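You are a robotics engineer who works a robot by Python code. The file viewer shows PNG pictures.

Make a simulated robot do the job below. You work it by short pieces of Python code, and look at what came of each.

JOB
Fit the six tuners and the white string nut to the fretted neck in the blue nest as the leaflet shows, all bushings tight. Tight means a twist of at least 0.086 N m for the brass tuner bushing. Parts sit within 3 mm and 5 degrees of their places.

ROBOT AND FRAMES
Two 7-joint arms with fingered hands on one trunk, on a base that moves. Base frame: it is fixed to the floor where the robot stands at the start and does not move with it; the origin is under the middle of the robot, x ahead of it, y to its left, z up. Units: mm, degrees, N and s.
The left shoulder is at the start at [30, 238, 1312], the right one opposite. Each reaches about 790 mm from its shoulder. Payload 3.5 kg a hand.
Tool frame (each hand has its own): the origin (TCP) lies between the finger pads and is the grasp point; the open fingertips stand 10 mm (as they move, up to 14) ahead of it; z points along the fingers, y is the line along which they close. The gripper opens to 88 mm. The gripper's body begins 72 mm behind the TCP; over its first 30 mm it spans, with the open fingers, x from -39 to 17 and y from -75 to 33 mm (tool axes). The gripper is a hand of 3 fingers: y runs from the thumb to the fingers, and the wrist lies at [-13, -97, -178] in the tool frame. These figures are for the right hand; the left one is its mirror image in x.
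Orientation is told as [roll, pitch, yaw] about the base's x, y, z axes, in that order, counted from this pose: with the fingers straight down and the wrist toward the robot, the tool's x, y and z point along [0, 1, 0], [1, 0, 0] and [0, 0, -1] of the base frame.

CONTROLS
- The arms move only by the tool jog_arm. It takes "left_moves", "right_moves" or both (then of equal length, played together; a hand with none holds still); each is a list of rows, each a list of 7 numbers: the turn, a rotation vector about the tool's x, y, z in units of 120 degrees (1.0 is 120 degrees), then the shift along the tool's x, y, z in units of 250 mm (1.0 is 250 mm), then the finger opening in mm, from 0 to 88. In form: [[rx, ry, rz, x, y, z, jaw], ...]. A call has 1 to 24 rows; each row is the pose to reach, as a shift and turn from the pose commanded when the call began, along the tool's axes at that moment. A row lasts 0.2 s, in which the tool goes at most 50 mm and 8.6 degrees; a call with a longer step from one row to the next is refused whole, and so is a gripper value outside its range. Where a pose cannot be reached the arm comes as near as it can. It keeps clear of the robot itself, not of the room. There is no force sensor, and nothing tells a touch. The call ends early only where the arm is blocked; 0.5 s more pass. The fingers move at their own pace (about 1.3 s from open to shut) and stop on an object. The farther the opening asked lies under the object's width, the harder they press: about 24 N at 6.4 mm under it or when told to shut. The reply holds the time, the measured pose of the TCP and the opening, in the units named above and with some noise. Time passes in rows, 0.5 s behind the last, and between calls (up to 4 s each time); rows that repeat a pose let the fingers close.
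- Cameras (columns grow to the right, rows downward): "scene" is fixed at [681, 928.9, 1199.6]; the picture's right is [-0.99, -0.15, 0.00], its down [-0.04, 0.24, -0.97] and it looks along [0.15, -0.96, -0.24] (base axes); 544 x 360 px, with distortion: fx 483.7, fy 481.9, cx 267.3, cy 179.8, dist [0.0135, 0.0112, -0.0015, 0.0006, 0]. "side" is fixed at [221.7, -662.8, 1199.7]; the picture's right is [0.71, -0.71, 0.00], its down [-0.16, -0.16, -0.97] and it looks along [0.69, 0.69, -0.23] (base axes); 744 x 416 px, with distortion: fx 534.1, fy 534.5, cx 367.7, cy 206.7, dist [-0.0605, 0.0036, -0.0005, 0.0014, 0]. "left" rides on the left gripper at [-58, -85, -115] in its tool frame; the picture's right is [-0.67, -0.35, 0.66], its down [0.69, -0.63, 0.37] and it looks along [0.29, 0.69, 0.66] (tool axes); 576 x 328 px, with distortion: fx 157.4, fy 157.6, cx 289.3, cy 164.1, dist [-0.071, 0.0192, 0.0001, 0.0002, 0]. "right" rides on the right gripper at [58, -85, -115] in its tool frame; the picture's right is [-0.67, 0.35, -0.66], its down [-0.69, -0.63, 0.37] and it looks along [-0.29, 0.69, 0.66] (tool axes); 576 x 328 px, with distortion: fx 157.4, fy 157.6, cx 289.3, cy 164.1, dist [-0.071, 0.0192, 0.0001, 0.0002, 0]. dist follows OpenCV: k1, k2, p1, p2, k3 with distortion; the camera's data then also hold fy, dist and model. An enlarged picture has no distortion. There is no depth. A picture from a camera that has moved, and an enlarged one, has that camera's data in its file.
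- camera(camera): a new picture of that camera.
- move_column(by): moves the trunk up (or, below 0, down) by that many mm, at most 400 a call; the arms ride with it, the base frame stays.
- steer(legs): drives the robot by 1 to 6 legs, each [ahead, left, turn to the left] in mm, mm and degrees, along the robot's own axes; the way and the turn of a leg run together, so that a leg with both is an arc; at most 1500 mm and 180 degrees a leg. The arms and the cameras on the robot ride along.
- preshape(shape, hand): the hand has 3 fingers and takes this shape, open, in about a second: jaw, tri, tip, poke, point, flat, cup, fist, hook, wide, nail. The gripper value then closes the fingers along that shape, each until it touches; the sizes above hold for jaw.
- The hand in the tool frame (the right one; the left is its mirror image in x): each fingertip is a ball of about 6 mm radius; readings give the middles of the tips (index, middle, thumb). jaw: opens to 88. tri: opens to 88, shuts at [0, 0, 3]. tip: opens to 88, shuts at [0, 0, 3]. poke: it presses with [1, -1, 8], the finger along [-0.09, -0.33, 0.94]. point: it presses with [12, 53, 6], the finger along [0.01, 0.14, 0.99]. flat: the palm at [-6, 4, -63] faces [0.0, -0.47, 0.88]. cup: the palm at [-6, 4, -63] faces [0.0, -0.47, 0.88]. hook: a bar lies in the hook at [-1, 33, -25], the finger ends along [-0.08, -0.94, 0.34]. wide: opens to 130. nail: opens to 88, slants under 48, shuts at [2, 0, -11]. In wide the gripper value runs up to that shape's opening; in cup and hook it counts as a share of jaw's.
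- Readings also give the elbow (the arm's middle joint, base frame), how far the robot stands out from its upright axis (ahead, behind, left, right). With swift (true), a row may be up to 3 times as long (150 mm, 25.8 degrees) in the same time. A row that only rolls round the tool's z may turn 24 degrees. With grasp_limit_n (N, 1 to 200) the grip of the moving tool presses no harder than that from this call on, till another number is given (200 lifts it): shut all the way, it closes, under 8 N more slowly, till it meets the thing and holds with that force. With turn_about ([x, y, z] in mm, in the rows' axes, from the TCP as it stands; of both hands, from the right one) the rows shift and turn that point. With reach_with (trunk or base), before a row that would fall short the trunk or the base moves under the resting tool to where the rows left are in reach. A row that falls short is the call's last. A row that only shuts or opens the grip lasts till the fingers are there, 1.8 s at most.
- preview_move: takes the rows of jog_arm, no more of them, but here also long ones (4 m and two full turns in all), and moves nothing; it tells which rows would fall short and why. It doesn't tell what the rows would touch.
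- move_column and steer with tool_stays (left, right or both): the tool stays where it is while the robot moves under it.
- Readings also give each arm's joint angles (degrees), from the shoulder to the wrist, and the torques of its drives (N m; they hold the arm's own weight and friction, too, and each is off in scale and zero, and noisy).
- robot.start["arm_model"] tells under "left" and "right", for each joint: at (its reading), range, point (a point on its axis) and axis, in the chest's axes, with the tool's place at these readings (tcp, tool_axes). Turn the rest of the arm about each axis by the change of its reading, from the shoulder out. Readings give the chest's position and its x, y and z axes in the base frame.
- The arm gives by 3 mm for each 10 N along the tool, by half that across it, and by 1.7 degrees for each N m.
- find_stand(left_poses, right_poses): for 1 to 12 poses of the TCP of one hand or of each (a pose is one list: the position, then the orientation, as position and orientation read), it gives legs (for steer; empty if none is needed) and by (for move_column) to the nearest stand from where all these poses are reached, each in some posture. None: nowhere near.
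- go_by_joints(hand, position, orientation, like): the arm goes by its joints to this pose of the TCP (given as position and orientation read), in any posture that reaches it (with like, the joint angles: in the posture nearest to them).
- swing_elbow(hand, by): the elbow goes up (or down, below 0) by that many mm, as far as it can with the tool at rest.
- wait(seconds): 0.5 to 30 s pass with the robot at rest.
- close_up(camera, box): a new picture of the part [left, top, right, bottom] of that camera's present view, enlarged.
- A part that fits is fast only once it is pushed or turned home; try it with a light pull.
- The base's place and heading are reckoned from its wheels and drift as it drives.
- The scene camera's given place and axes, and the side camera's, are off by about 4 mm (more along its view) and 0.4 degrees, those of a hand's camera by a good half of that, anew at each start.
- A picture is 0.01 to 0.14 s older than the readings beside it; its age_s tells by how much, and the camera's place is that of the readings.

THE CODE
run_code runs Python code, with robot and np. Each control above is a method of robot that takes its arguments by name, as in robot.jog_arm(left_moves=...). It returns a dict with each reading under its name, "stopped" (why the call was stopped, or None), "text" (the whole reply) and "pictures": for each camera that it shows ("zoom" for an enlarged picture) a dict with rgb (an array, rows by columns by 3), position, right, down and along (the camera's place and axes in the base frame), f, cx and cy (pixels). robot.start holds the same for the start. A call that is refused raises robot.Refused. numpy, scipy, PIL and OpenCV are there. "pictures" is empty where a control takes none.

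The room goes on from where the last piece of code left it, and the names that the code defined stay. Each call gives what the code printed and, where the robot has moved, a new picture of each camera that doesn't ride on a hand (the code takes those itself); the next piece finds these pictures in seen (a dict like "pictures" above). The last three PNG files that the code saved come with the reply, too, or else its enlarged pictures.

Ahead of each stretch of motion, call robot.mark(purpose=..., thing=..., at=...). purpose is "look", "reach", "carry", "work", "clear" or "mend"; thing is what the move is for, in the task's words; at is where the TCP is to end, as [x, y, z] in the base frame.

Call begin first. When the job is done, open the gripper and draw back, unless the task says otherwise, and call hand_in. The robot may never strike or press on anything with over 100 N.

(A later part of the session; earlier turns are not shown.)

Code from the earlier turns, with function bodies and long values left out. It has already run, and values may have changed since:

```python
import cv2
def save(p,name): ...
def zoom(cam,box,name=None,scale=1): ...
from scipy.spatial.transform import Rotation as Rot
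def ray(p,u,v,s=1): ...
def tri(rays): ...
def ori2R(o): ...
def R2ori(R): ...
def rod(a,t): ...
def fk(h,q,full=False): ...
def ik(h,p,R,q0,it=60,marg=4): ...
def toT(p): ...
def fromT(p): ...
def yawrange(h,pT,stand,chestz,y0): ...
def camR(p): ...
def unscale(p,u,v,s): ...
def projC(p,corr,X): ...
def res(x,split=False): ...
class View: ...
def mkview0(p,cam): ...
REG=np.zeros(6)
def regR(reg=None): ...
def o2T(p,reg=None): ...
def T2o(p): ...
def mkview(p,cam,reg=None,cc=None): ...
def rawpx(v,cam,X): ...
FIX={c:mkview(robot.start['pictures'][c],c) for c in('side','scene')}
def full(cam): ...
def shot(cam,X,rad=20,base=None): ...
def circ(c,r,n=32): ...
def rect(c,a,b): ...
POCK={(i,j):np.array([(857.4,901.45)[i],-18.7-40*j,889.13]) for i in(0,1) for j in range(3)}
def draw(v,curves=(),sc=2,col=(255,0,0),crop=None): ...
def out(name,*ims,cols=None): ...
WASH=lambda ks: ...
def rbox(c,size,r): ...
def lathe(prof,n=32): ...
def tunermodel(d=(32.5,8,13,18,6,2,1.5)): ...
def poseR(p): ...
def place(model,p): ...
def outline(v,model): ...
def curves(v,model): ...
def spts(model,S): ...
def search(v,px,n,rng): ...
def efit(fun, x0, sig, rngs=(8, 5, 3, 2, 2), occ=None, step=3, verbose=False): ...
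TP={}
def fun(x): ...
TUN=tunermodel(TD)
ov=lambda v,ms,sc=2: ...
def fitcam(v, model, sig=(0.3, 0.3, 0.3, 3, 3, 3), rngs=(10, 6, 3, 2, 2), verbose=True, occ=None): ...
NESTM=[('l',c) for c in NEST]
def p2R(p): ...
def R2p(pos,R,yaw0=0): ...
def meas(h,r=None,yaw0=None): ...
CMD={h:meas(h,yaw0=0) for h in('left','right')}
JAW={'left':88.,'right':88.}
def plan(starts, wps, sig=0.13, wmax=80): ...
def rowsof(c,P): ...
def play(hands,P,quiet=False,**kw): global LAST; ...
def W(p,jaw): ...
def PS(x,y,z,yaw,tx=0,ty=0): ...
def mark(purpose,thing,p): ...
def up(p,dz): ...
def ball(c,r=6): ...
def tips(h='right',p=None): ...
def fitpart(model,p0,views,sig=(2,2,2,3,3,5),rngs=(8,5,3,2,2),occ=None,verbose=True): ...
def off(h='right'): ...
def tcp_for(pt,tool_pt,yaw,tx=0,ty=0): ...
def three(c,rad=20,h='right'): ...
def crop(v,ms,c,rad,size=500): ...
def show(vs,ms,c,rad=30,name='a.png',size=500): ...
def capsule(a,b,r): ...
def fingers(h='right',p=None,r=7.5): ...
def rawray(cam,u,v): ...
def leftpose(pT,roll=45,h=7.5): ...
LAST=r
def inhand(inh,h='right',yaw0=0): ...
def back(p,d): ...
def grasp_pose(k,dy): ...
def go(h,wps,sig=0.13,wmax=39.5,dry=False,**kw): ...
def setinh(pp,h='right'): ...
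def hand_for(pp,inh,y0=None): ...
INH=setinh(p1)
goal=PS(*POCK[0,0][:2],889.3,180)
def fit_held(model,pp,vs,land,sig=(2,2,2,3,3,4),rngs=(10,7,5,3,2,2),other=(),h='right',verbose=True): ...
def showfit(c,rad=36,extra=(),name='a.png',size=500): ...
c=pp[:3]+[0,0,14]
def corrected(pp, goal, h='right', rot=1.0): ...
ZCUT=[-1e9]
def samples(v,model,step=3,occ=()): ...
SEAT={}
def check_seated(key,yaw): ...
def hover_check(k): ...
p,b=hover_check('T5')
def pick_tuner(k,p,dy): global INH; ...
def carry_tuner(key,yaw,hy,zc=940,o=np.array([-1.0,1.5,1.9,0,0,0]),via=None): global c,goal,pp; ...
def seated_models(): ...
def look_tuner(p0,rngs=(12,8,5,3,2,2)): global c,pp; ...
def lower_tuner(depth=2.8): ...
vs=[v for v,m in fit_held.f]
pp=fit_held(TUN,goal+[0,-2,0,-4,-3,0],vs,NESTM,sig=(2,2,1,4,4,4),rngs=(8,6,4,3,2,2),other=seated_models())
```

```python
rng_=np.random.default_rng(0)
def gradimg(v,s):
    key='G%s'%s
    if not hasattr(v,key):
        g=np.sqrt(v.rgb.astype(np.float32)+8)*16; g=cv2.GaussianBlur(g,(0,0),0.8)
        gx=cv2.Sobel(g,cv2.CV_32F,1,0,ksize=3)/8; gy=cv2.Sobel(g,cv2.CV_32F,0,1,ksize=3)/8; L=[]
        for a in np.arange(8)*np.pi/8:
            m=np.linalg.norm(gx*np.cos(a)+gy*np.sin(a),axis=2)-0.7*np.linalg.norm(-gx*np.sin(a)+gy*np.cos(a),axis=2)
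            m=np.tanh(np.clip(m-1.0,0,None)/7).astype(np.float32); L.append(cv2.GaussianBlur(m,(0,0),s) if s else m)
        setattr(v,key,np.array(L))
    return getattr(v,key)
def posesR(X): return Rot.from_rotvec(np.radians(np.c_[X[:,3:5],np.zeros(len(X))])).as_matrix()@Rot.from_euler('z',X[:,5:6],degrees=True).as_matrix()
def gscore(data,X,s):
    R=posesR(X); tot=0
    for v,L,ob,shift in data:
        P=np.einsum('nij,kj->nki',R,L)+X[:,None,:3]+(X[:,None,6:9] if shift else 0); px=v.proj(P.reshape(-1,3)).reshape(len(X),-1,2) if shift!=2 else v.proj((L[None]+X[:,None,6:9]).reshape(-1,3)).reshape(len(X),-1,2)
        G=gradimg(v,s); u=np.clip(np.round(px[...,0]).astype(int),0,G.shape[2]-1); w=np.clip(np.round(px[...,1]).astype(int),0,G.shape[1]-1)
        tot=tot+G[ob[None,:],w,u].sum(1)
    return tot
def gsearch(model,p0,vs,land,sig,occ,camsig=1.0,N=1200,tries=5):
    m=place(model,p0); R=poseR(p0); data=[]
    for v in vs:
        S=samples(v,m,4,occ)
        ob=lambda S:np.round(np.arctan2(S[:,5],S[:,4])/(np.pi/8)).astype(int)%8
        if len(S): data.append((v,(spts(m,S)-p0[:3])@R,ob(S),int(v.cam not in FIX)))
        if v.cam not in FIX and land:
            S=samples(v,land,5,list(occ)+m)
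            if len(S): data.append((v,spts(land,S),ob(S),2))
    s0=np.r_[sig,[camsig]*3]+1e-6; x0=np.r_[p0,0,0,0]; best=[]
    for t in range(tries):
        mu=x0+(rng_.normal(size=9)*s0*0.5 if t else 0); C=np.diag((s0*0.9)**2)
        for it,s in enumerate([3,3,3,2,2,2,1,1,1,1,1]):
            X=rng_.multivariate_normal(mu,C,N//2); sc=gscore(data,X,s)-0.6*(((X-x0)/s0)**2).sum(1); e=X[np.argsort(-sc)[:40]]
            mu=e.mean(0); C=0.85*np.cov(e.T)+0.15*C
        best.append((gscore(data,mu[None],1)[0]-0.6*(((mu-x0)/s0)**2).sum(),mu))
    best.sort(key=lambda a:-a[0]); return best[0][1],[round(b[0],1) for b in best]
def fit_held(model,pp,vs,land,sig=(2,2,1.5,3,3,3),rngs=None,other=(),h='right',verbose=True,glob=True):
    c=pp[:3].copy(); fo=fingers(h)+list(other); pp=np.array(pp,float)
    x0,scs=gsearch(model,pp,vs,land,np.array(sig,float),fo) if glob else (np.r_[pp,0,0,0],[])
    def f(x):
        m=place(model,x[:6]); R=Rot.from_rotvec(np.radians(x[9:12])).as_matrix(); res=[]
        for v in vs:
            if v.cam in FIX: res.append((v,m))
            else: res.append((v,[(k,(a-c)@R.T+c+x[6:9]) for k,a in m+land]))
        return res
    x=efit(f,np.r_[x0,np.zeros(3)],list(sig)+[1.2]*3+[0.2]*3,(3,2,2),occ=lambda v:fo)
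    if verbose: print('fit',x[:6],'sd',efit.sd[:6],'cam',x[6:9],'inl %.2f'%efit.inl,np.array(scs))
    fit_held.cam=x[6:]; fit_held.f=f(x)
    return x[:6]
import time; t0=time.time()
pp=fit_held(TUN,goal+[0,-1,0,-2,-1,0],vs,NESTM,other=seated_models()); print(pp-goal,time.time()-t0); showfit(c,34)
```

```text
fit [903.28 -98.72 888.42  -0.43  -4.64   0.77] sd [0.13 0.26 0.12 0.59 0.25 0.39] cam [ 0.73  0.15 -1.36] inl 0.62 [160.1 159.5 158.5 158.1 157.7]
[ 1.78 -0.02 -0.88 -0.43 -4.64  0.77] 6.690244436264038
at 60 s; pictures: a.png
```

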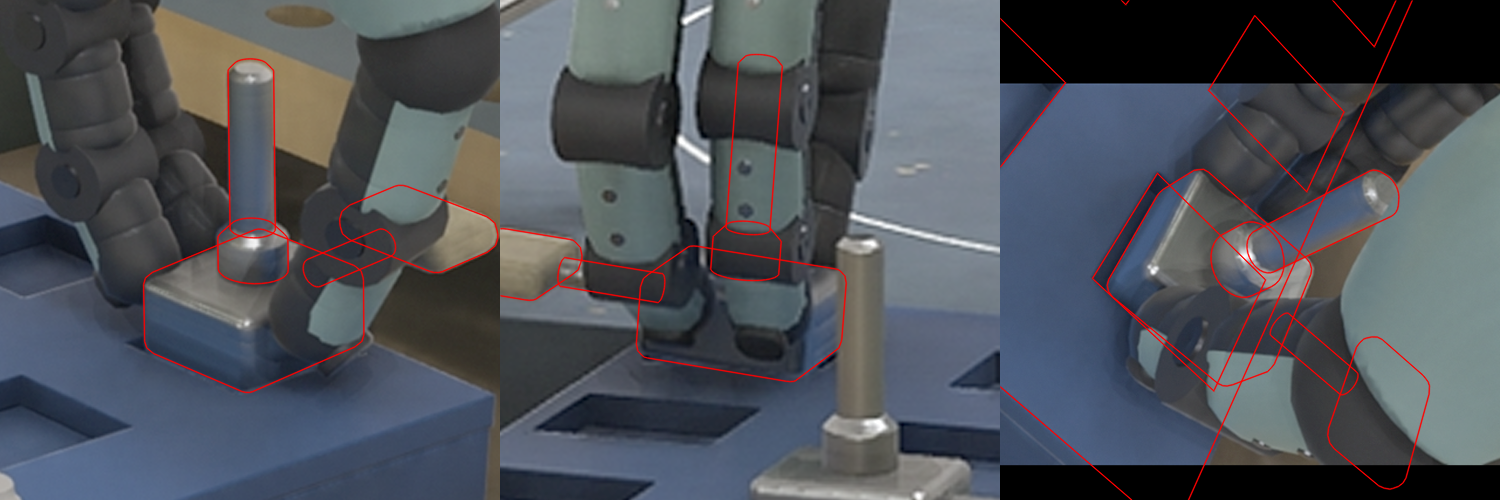

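```python
c1=CMD['right']+[-1.9,0.2,0.2,0,0,-0.5]
r=go('right',[(c1,0,10,0.2)])
def look_tuner(p0,rngs=None,cut=False):
    global pp,c
    c=goal[:3]+[0,0,14]; vs=three(c,32); ZCUT[0]=889.6 if cut else -1e9
    pp=fit_held(TUN,p0,vs,NESTM,other=seated_models()); print('err',pp-goal,LAST['right_fingertips']); showfit(c,36,size=450)
    return pp
pp=look_tuner(goal+[0.5,0,-1.8,0,-2,0],cut=True)
```

```text
t 61.0 right cmd [ 898.23 -100.32  897.57    1.35    0.14   91.52] meas-cmd [ 0.1  -0.52  2.43 -0.04 -0.51 -0.02] open 17.2 elbow [ 638. -152. 1160.] q [  40.   45.  -31.   44.  128. -100.  -73.]
fit [902.71 -98.64 887.67  -0.07  -7.5    0.45] sd [0.28 0.48 0.18 0.91 0.35 0.61] cam [ 0.86  0.25 -1.76] inl 0.74 [125.3 125.1 124.9 124.9 124.9]
err [ 1.21  0.06 -1.63 -0.07 -7.5   0.45] [[4.5, 14.1, 3.7], [-9.4, 14.3, 3.5], [-0.9, -13.4, 1.1]]
at 61 s; pictures: scene, side, a.png
```

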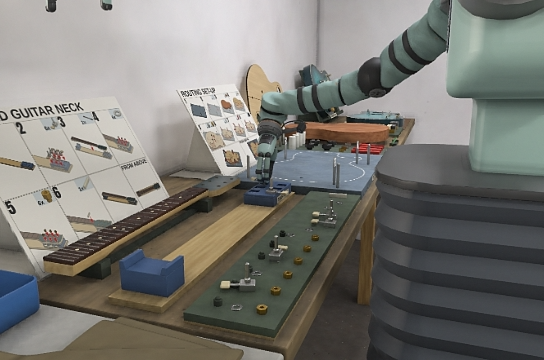

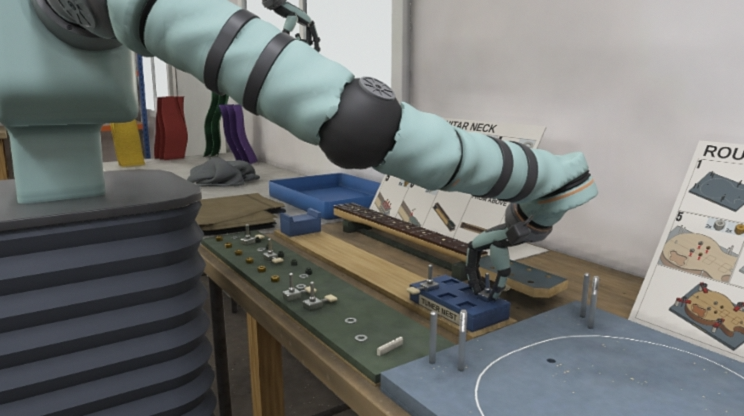

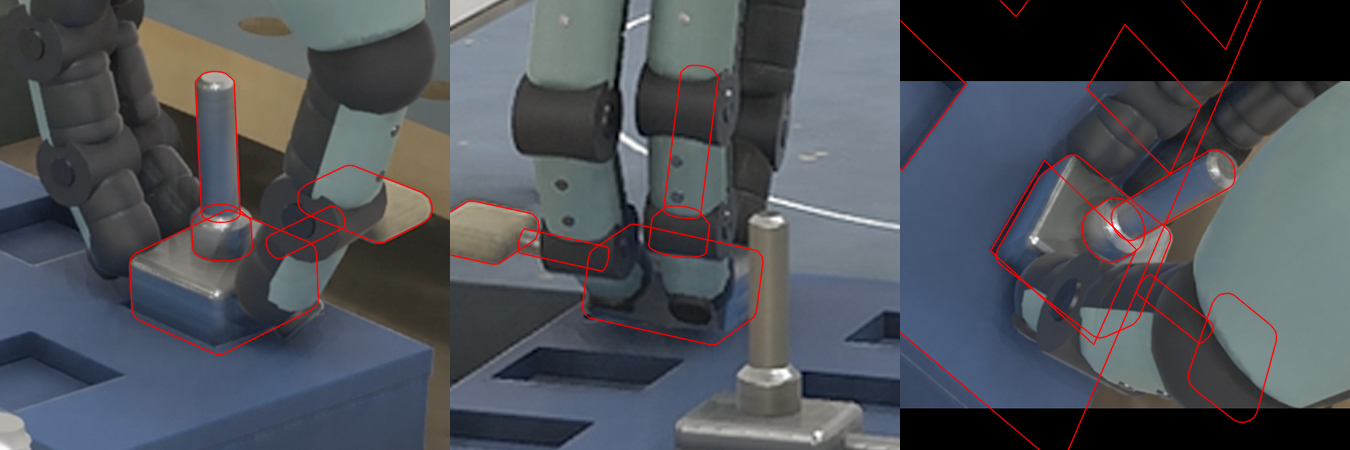

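```python
c1=CMD['right']+[-0.9,0,1.0,0,0,0]
c2=corrected(pp,goal+[-0.1,0,-2.0,0,0,0],rot=0.75)
print(c2-CMD['right'])
r=go('right',[(c1,0,8,0.3),(c2,0,8,0.4)])
pp=look_tuner(goal+[0,0,-2,0,-2,0],cut=True)
```

```text
[-0.33 -0.05  0.01  0.09  5.62 -0.4 ]
t 62.4 right cmd [ 897.91 -100.36  897.59    1.44    5.76   91.12] meas-cmd [ 0.23  0.    2.01  0.19 -0.34 -0.34] open 16.6 elbow [ 662. -130. 1170.] q [  46.   41.  -32.   32.  130. -107.  -71.]
fit [901.17 -98.76 886.42   0.65  -1.14  -0.54] sd [0.21 0.38 0.17 0.74 0.31 0.55] cam [ 0.51 -0.55 -1.34] inl 0.74 [102.3 102.1 101.9 101.6 101.2]
err [-0.33 -0.06 -2.88  0.65 -1.14 -0.54] [[4.0, 13.5, 3.0], [-9.4, 14.3, 3.5], [-0.9, -13.4, 1.1]]
at 62 s; pictures: scene, side, a.png
```

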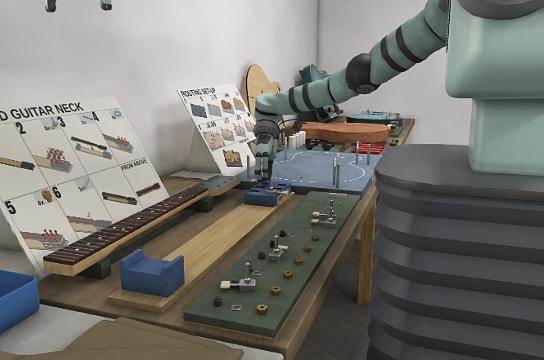

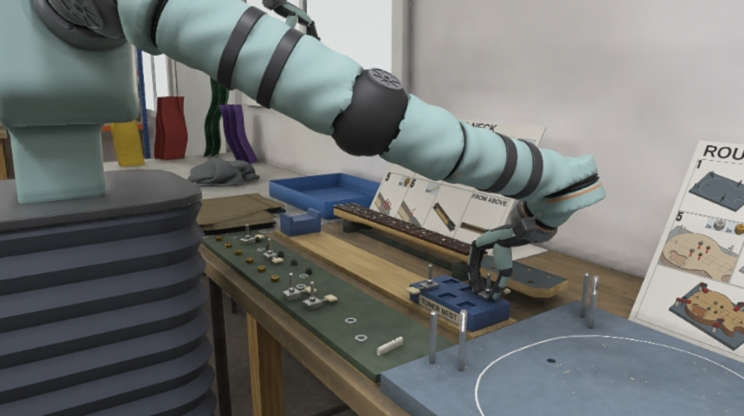

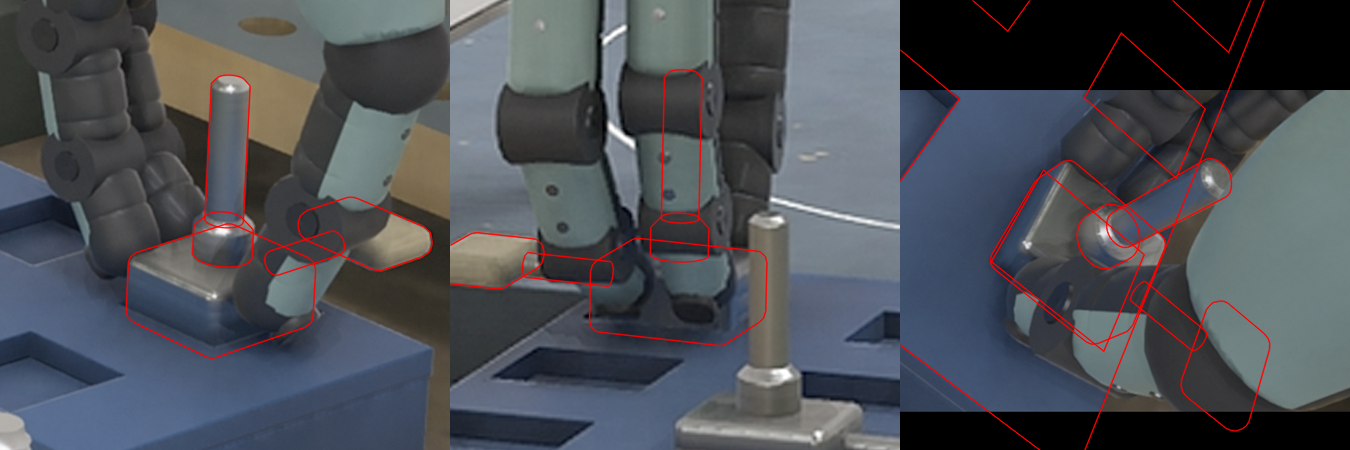

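```python
def release_and_reach(k,dy,key,yaw,o=np.array([-2.2,1.2,2.0,0,0,0]),zc=950):
    global p
    mark('clear','tuner',up(meas('right'),50))
    r=play(['right'],np.array([W(CMD['right'],26)]),quiet=True)
    g=tcp_for(TP[k][:3]+[0,0,9.8],[-2.2,-1.0,2.8],TP[k][5]+dy); a=CMD['right'].copy(); a[2]=zc-4; a[3:5]*=0.3
    b=g-o; b[2]=zc-12; m=(a+b)/2; m[2]=zc+4
    mark('reach','tuner',g)
    r=go('right',[(up(CMD['right'],14),26,70),(a,28,130),(m,32,200),(b,33,200),(up(g-o,22),33,90)])
    a=check_seated(key,yaw); p,b=hover_check(k); out('a.png',*(a+b),cols=5)
release_and_reach('T4',90,(1,2),0)
```

```text
t 67.7 right cmd [694.08  60.56 899.11   0.     0.    93.01] meas-cmd [-2.3  -1.77  2.29  0.2  -0.09 -0.31] open 32.8 elbow [ 485. -213. 1122.] q [  7.  55. -34. 116.  99. -74. -38.]
seated (1, 2) [-0.44 -0.24 -0.63 -0.05  0.07 -0.06] inl 0.92
fit [693.95  60.6  866.66  -0.    -0.     3.01] sd [0.08 0.15 0.06 0.   0.   0.31] cam [ 0.58 -0.86 -0.84] inl 0.80 [257.8 257.6 257.1 256.9 256.2]
moved [-0.18 -0.28  0.15 -0.   -0.    0.  ] [[4.9, 22.4, 3.5], [-9.1, 22.6, 2.9], [-1.3, -21.8, 2.1]]
at 68 s; pictures: scene, side, a.png
```

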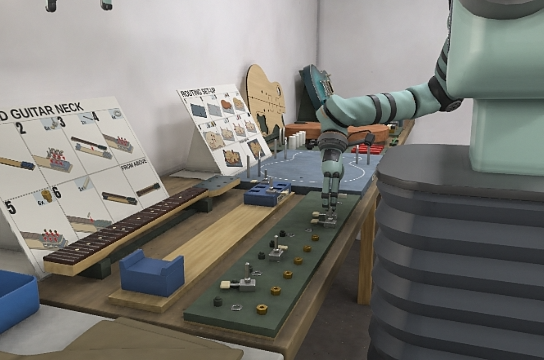

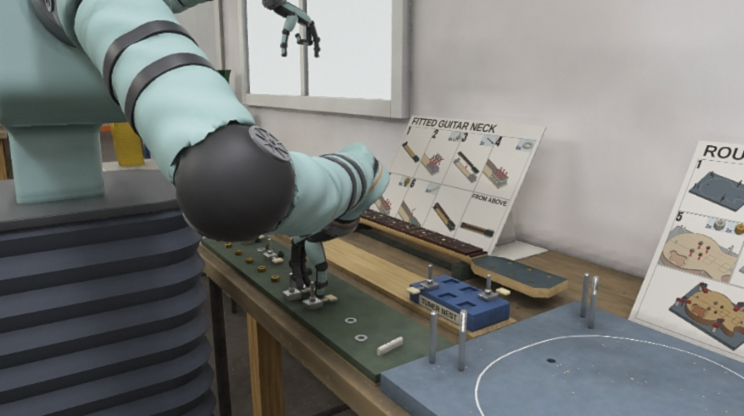

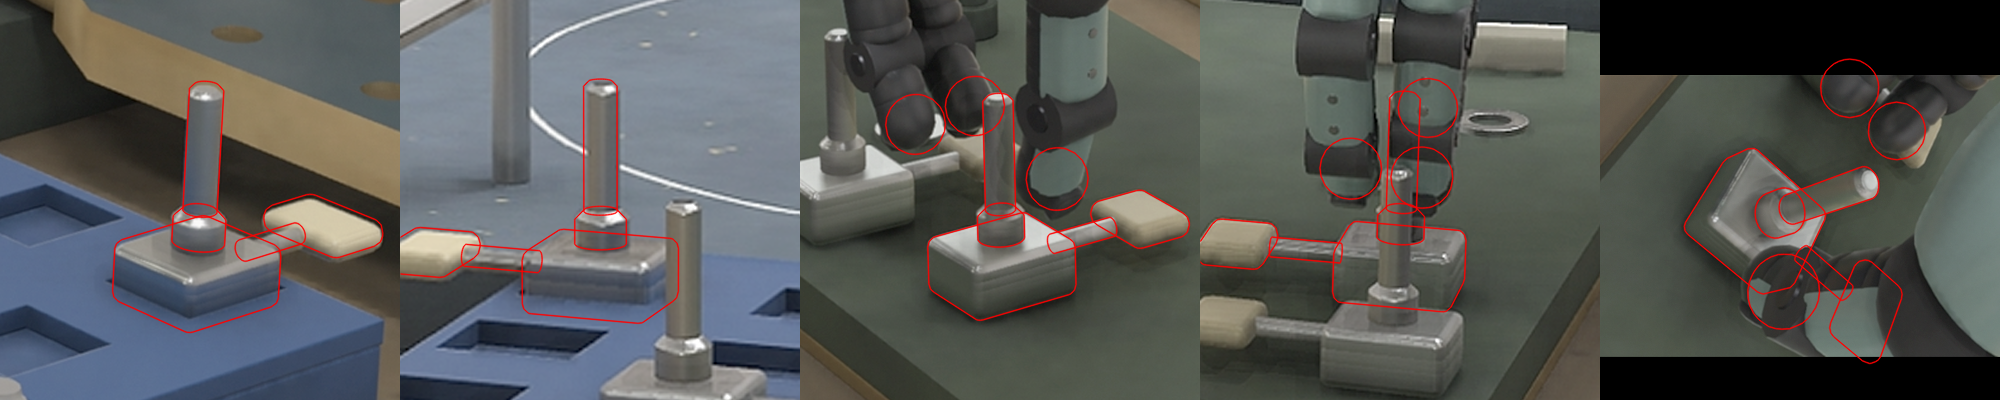

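```python
p1=pick_tuner('T4',p,90)
pp=carry_tuner((1,1),0,90,o=np.array([-1.2,0.8,2.6,0,0,0]))
```

```text
t 70.0 right cmd [694.    63.25 876.98   0.     0.    93.32] meas-cmd [-0.73 -0.61  2.92  0.1   0.01 -0.02] open 17.1 elbow [ 482. -200. 1111.] q [  6.  52. -34. 112.  98. -75. -42.]
[[5.2, 12.2, 3.4], [-8.5, 11.0, 4.3], [0.5, -19.2, 3.1]]
fit [694.23  61.36 866.65   0.39  -0.04   1.2 ] sd [0.13 0.3  0.14 0.48 0.23 0.49] cam [1.88 0.48 1.49] inl 0.78 [106.2 106.  106.  105.6 105. ]
in hand [-0.88 -1.36 13.25]
t 73.5 right cmd [901.78 -58.1  902.75  -0.29   0.05  92.1 ] meas-cmd [-2.14 -0.2   1.25  0.2  -0.25 -0.1 ] open 12.0 elbow [ 633. -151. 1153.] q [ 39.  44. -32.  54. 123. -96. -66.]
fit [903.58 -59.49 891.64  -1.25  -0.26   1.21] sd [0.13 0.2  0.11 0.49 0.26 0.4 ] cam [ 1.82 -1.03 -1.46] inl 0.76 [150.4 150.3 150.2 148.8 148.4]
err [ 2.08 -0.79  2.34 -1.25 -0.26  1.21] [[5.0, 10.8, 3.8], [-9.4, 11.1, 3.4], [-1.1, -17.1, 3.6]]
at 73 s; pictures: scene, side, a.png
```

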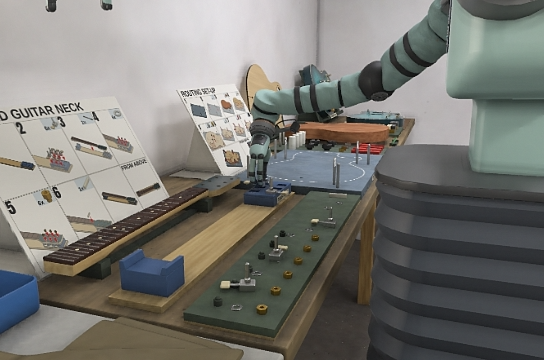

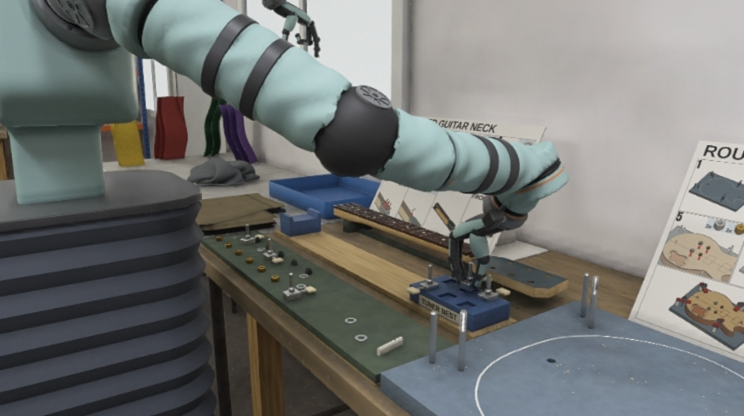

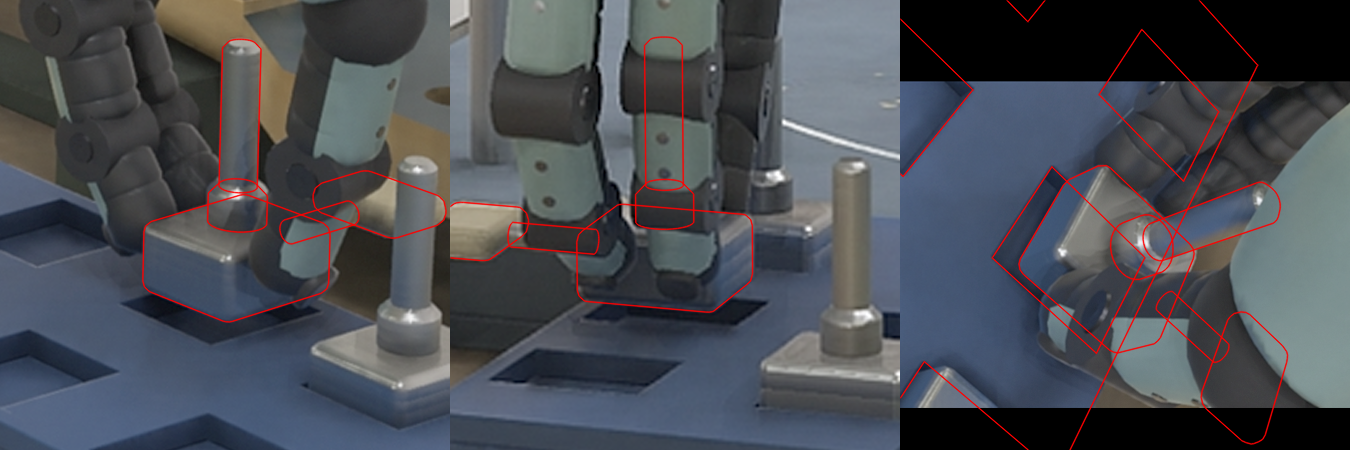

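```python
def centre_and_lower(tol=0.75,depth=2.7):
    global pp
    if max(abs(pp[:2]-goal[:2]))>tol or abs(pp[5]-goal[5])>2 or pp[2]-goal[2]>2.5:
        g1=up(goal,1.1); go('right',[(corrected(pp,g1,rot=0.9),0,20)],quiet=True); look_tuner(g1)
    if max(abs(pp[:2]-goal[:2]))>1.3: print('not centred'); return
    g1=goal.copy(); g1[2]=pp[2]; g1[3:5]=pp[3:5]; c1=corrected(pp,g1,rot=0.8); c1[:2]=CMD['right'][:2]+0.8*(c1[:2]-CMD['right'][:2])
    go('right',[(c1,0,20,0.15),(up(c1,goal[2]-pp[2]-depth),0,14)]); look_tuner(up(goal,-depth+1),cut=True)
centre_and_lower()
```

```text
fit [901.12 -58.99 890.2   -0.63  -0.06   0.26] sd [0.11 0.21 0.1  0.58 0.28 0.66] cam [ 0.76  1.46 -1.38] inl 0.87 [160.5 160.3 160.2 160.  159.8]
err [-0.38 -0.29  0.9  -0.63 -0.06  0.26] [[5.0, 10.8, 3.8], [-9.4, 11.1, 3.4], [-1.1, -17.1, 3.6]]
t 76.0 right cmd [900.08 -57.26 897.94   0.84   0.26  90.81] meas-cmd [-2.57 -0.03  2.26  0.06 -0.05 -0.21] open 11.9 elbow [ 634. -150. 1153.] q [ 38.  44. -31.  53. 124. -96. -65.]
fit [901.51 -58.43 887.07  -0.67   0.34  -0.73] sd [0.29 0.4  0.21 0.85 0.37 0.99] cam [ 0.39 -0.76 -0.84] inl 0.79 [91.6 91.5 91.3 91.1 91. ]
err [ 0.01  0.27 -2.23 -0.67  0.34 -0.73] [[5.0, 10.8, 3.8], [-9.4, 11.1, 3.4], [-1.1, -17.1, 3.6]]
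at 76 s; pictures: scene, side, a.png
```

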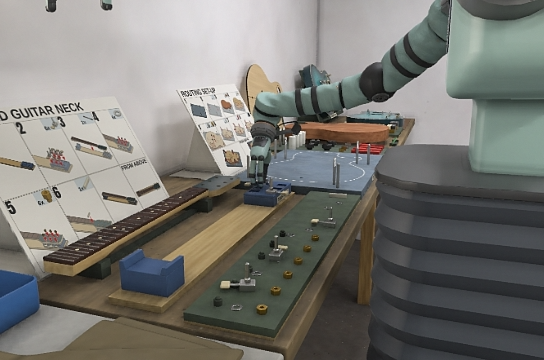

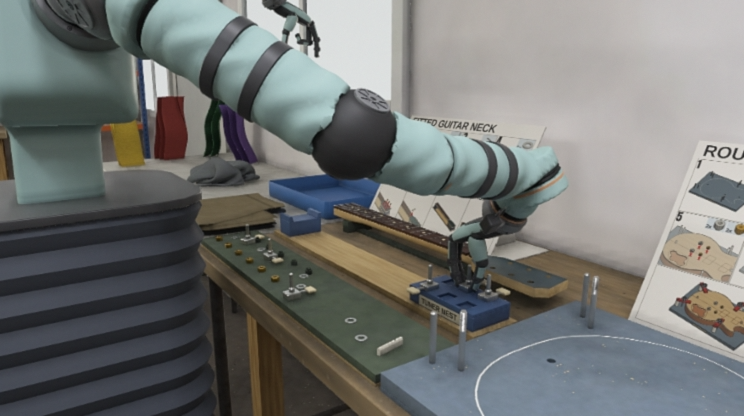

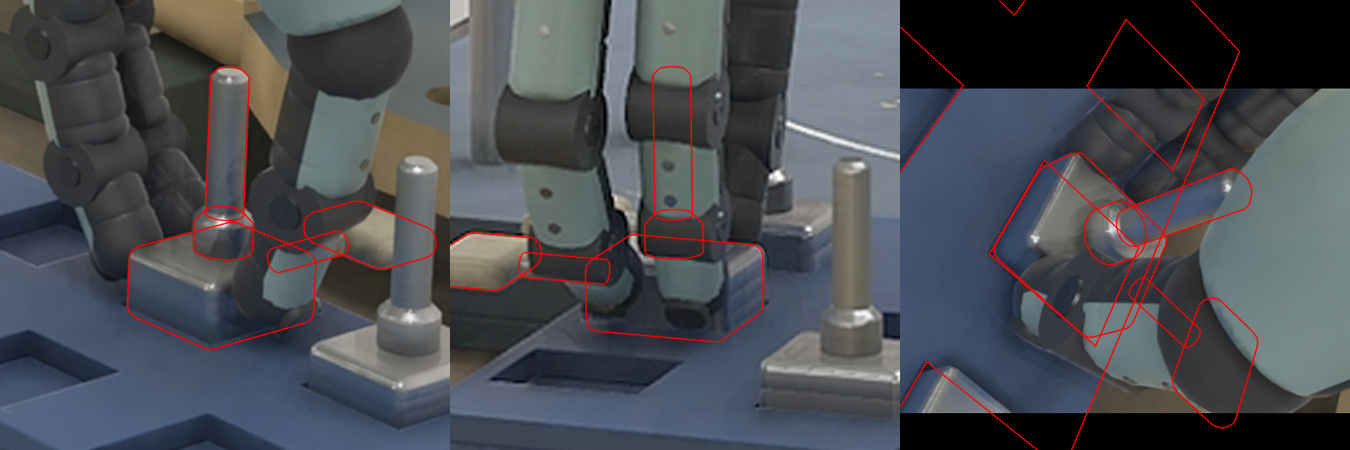

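```python
g=tcp_for(TP['T1'][:3]+[0,0,9.8],[-2.2,-1.0,2.8],TP['T1'][5]+90)
t=go('right',[(up(CMD['right'],50),0,100),(up(g,60),0,200),(g,0,100)],dry=True); print(t)
if t.startswith('every'): release_and_reach('T1',90,(1,1),0)
```

```text
every row is in reach
right fingertips at the last pose, as now bent (base frame): [[799.0, 295.0, 878.0], [814.0, 297.0, 879.0], [809.0, 268.0, 879.0]]
t 82.0 right cmd [737.99 429.08 899.29   0.     0.   109.79] meas-cmd [-0.43  0.55  3.51  0.01 -0.32 -0.19] open 29.1 elbow [ 657.   81. 1100.] q [ 47.  -0. -60.  71.  86. -75. -26.]
seated (1, 1) [-1.09 -0.18 -0.17 -0.14  0.11 -0.07] inl 0.58
fit [738.03 430.39 866.77  -0.     0.    19.49] sd [0.07 0.13 0.06 0.   0.   0.33] cam [ 2.88 -0.61  0.85] inl 0.76 [233.7 233.  232.8 232.5 229.9]
moved [-0.16  0.3   0.07 -0.    0.   -0.3 ] [[5.0, 22.1, 3.7], [-9.2, 21.2, 4.1], [0.0, -22.6, 2.7]]
at 82 s; pictures: scene, side, a.png
```

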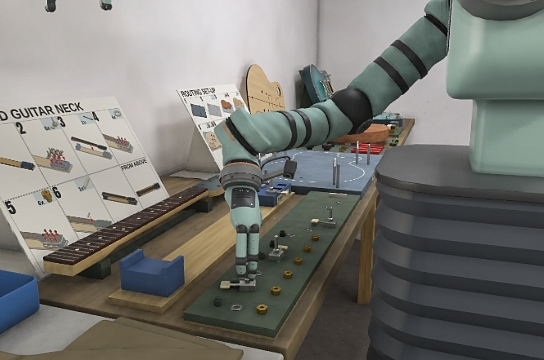

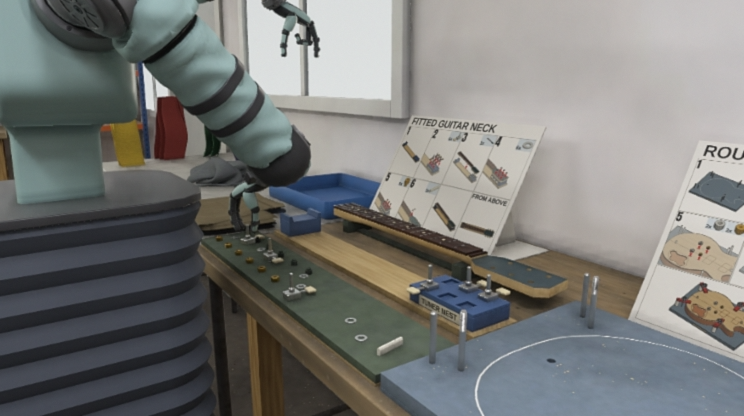

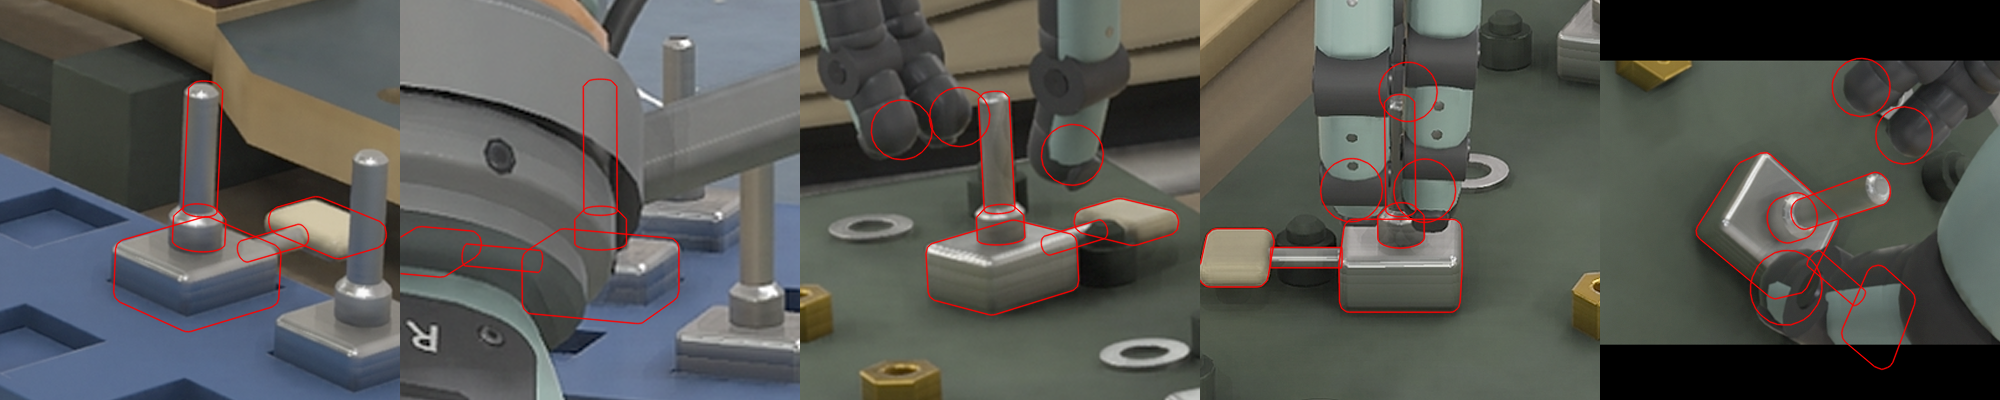

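```python
HE=[]
_fh=fit_held
def fit_held(model,pp,vs,land,**k):
    global _fh
    x=_fh(model,pp,vs,land,**k)
    for v in vs:
        if v.cam=='right': HE.append(dict(m=meas('right'),o=v.o.copy(),R=v.R.copy(),cam=fit_held.cam.copy(),c=np.array(pp[:3]),inl=efit.inl,cmd=CMD['right'].copy(),reg=REG.copy()))
    return x
pq=p.copy(); pq[:3]+=[1.3,0,0.8]
def pick_tuner(k,p,dy,bias=(0,0,0)):
    global INH
    o=off(); o[3:5]=0; o[:3]-=bias
    g=tcp_for(p[:3]+[0,0,9.8],[-2.2,-1.0,2.8],p[5]+dy)
    mark('reach','tuner',g)
    P=plan([W(CMD['right'],JAW['right'])],[([W(g-o,29)],50)],0.13,39)
    r=play(['right'],np.vstack([P,W(g-o,0)]),grasp_limit_n=12); print(r['right_fingertips'])
    c=p[:3]+[0,0,18]; vs=three(c,30); ZCUT[0]=-1e9
    p1=fit_held(TUN,p,vs,[]); INH=setinh(p1); print('in hand',INH[0])
    assert 14<r['right_opening']<22
    return p1
p1=pick_tuner('T1',p,90,bias=(1.3,0,0.6))
INH=(INH[0]+p2R(meas('right')).T@np.array([1.0,0,0.6]),INH[1])
pp=carry_tuner((1,0),0,90,o=np.array([-2.0,0.5,2.2,0,0,0]))
```

```text
t 84.4 right cmd [737.35 430.05 876.46   0.     0.   109.68] meas-cmd [-0.3   0.1   3.34  0.01 -0.32 -0.08] open 13.6 elbow [ 654.   86. 1100.] q [ 47.  -1. -63.  67.  87. -70. -31.]
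[[5.0, 11.5, 3.3], [-8.6, 12.5, 4.3], [0.3, -15.8, 1.5]]
fit [738.33 430.77 866.88  -0.8   -0.09  20.18] sd [0.12 0.24 0.12 0.55 0.2  0.48] cam [ 1.95 -0.73  0.6 ] inl 0.76 [110.2 110.  109.9 109.7 109.1]
in hand [-1.34  0.18 12.93]
Traceback (most recent call last):
  File "code56", line 22, in <module>
    p1=pick_tuner('T1',p,90,bias=(1.3,0,0.6))
  File "code56", line 20, in pick_tuner
    assert 14<r['right_opening']<22
           ^^^^^^^^^^^^^^^^^^^^^^^^
AssertionError
at 84 s; pictures: scene, side, 254_zoom.png, 255_zoom.png, 257_zoom.png
```

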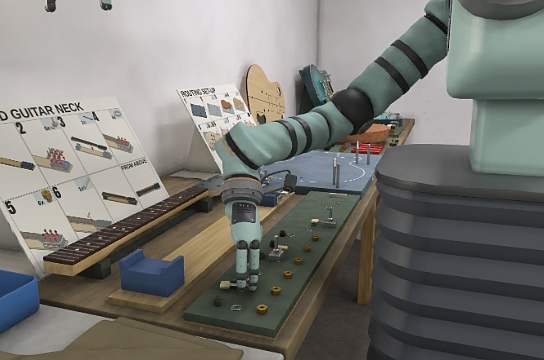

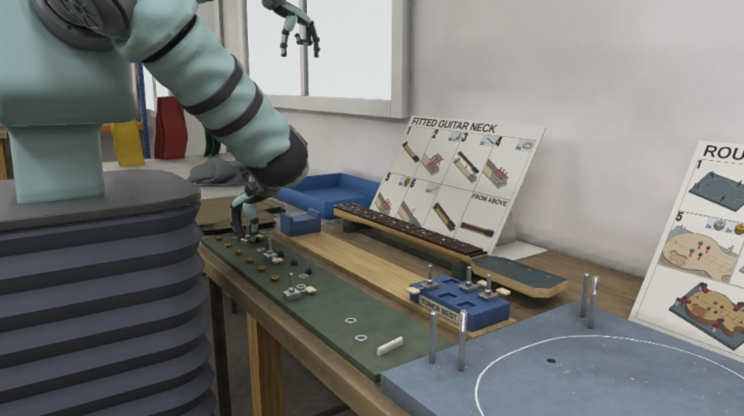

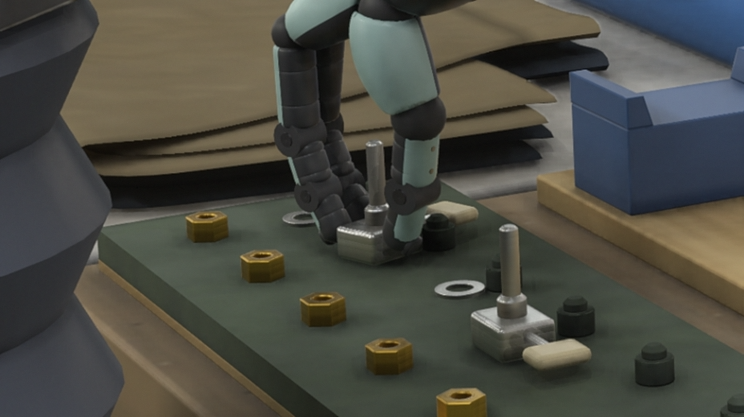

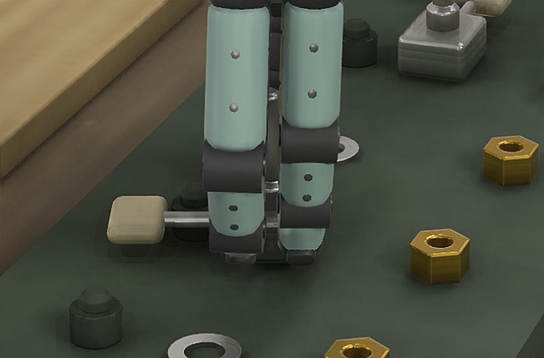

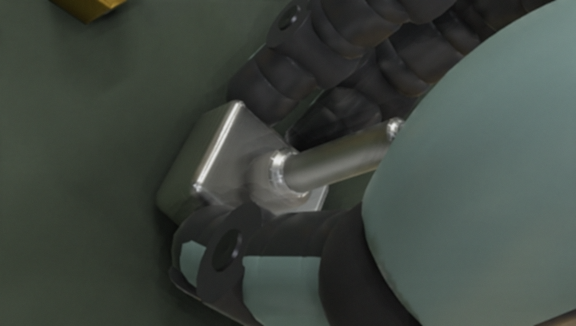

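```python
def pick_tuner(k,p,dy,bias=(0,0,0)):
    global INH
    o=off(); o[3:5]=0; o[:3]-=bias
    g=tcp_for(p[:3]+[0,0,9.8],[-2.2,-1.0,2.8],p[5]+dy)
    mark('reach','tuner',g)
    P=plan([W(CMD['right'],JAW['right'])],[([W(g-o,29)],50)],0.13,39)
    r=play(['right'],np.vstack([P,W(g-o,0)]),grasp_limit_n=12); print(r['right_fingertips'])
    c=p[:3]+[0,0,18]; vs=three(c,30); ZCUT[0]=-1e9
    p1=fit_held(TUN,p,vs,[]); INH=setinh(p1); print('in hand',INH[0])
    assert 10<r['right_opening']<22
    return p1
INH=(INH[0]+p2R(meas('right')).T@np.array([1.0,0,0.6]),INH[1])
pp=carry_tuner((1,0),0,90,o=np.array([-2.0,0.5,2.2,0,0,0]))
```

```text
t 89.8 right cmd [901.11 -19.16 902.21   0.68  -0.49  89.41] meas-cmd [-1.81  0.32  2.99  0.01  0.18 -0.42] open 13.6 elbow [ 627. -154. 1152.] q [ 38.  45. -37.  62. 122. -87. -61.]
fit [902.74 -19.94 891.54  -0.64  -0.15   0.43] sd [0.12 0.2  0.13 0.56 0.28 0.45] cam [ 0.55 -0.95  0.47] inl 0.76 [119.4 119.1 119.1 119.  119. ]
err [ 1.24 -1.24  2.24 -0.64 -0.15  0.43] [[5.7, 11.2, 4.6], [-10.4, 12.1, 3.0], [-1.3, -15.8, 2.6]]
at 90 s; pictures: scene, side, a.png
```

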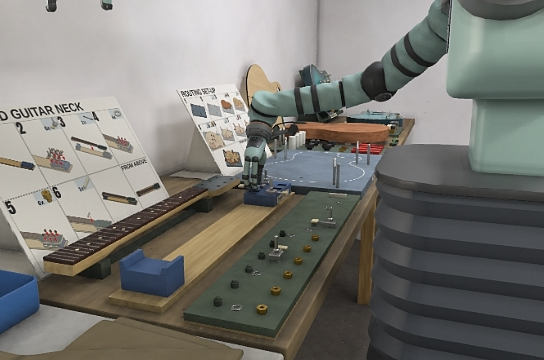

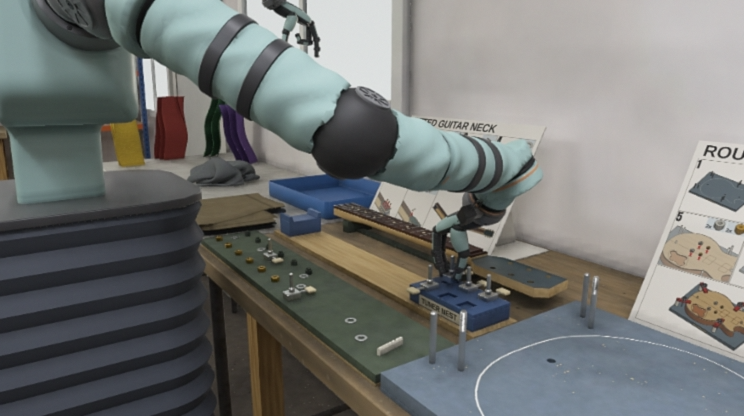

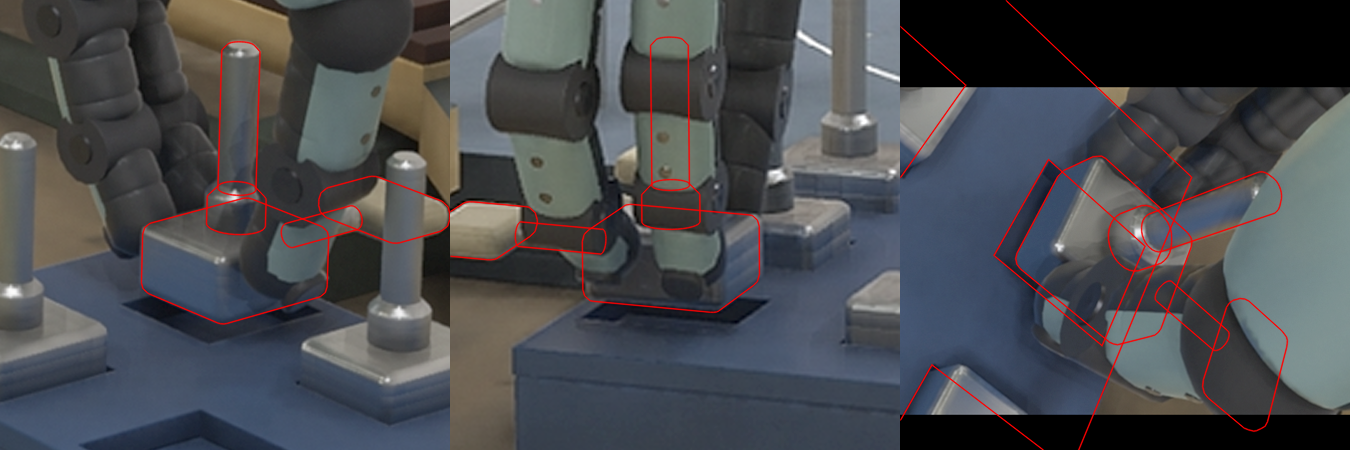

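```python
centre_and_lower()
```

```text
fit [901.06 -18.57 890.64   0.54  -0.29   0.48] sd [0.12 0.2  0.12 0.53 0.27 0.43] cam [ 1.14 -0.52 -0.06] inl 0.79 [131.1 131.  130.8 130.3 130.2]
err [-0.44  0.13  1.34  0.54 -0.29  0.48] [[5.7, 11.2, 4.6], [-10.4, 12.1, 3.0], [-1.3, -15.8, 2.6]]
t 91.9 right cmd [900.26 -18.12 897.04   1.25  -0.37  88.63] meas-cmd [-1.32  0.12  2.86  0.13 -0.26  0.16] open 12.6 elbow [ 628. -151. 1147.] q [ 37.  44. -37.  61. 122. -86. -62.]
fit [901.42 -18.24 886.71   1.4   -0.12  -1.64] sd [0.28 0.42 0.23 0.84 0.41 0.73] cam [-0.28 -1.16 -0.96] inl 0.69 [44.1 43.5 43.4 43.3 43.2]
err [-0.08  0.46 -2.59  1.4  -0.12 -1.64] [[5.7, 11.2, 4.6], [-10.4, 12.1, 3.0], [-0.2, -15.7, 2.6]]
at 92 s; pictures: scene, side, a.png
```

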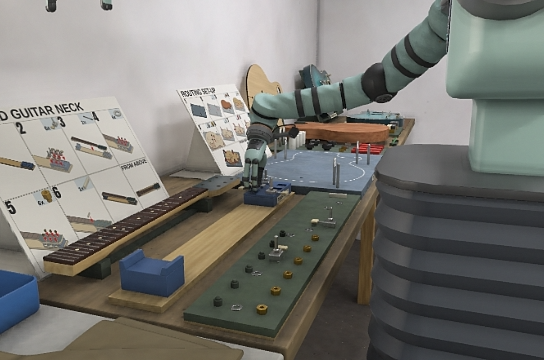

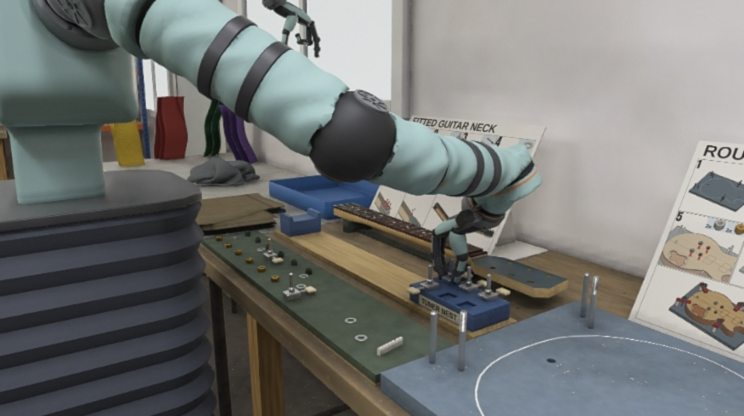

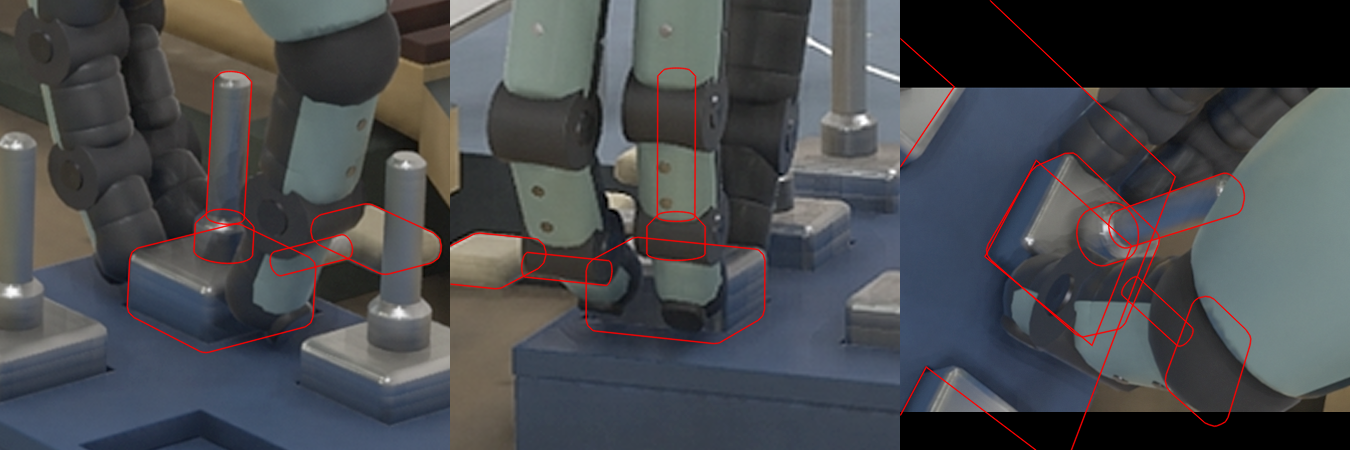

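```python
release_and_reach('T3',90,(1,0),0,o=np.array([-2.2,0,2.4,0,0,0]))
```

```text
t 95.9 right cmd [684.48 112.78 898.89   0.     0.    90.02] meas-cmd [-3.31  0.58  2.81  0.2   0.    0.08] open 29.4 elbow [ 512. -204. 1117.] q [ 13.  53. -44. 120.  88. -67. -26.]
seated (1, 0) [-0.45 -0.15 -0.49 -0.08  0.05 -0.12] inl 0.87
fit [684.09 111.48 866.75   0.     0.    -0.14] sd [0.08 0.15 0.05 0.   0.   0.35] cam [ 3.07 -0.22 -0.02] inl 0.82 [231.2 231.  230.7 230.7 229.5]
moved [-0.39 -0.3   0.06  0.    0.   -0.16] [[4.2, 21.8, 4.0], [-9.9, 22.0, 3.0], [-0.4, -23.2, 3.7]]
at 96 s; pictures: scene, side, a.png
```

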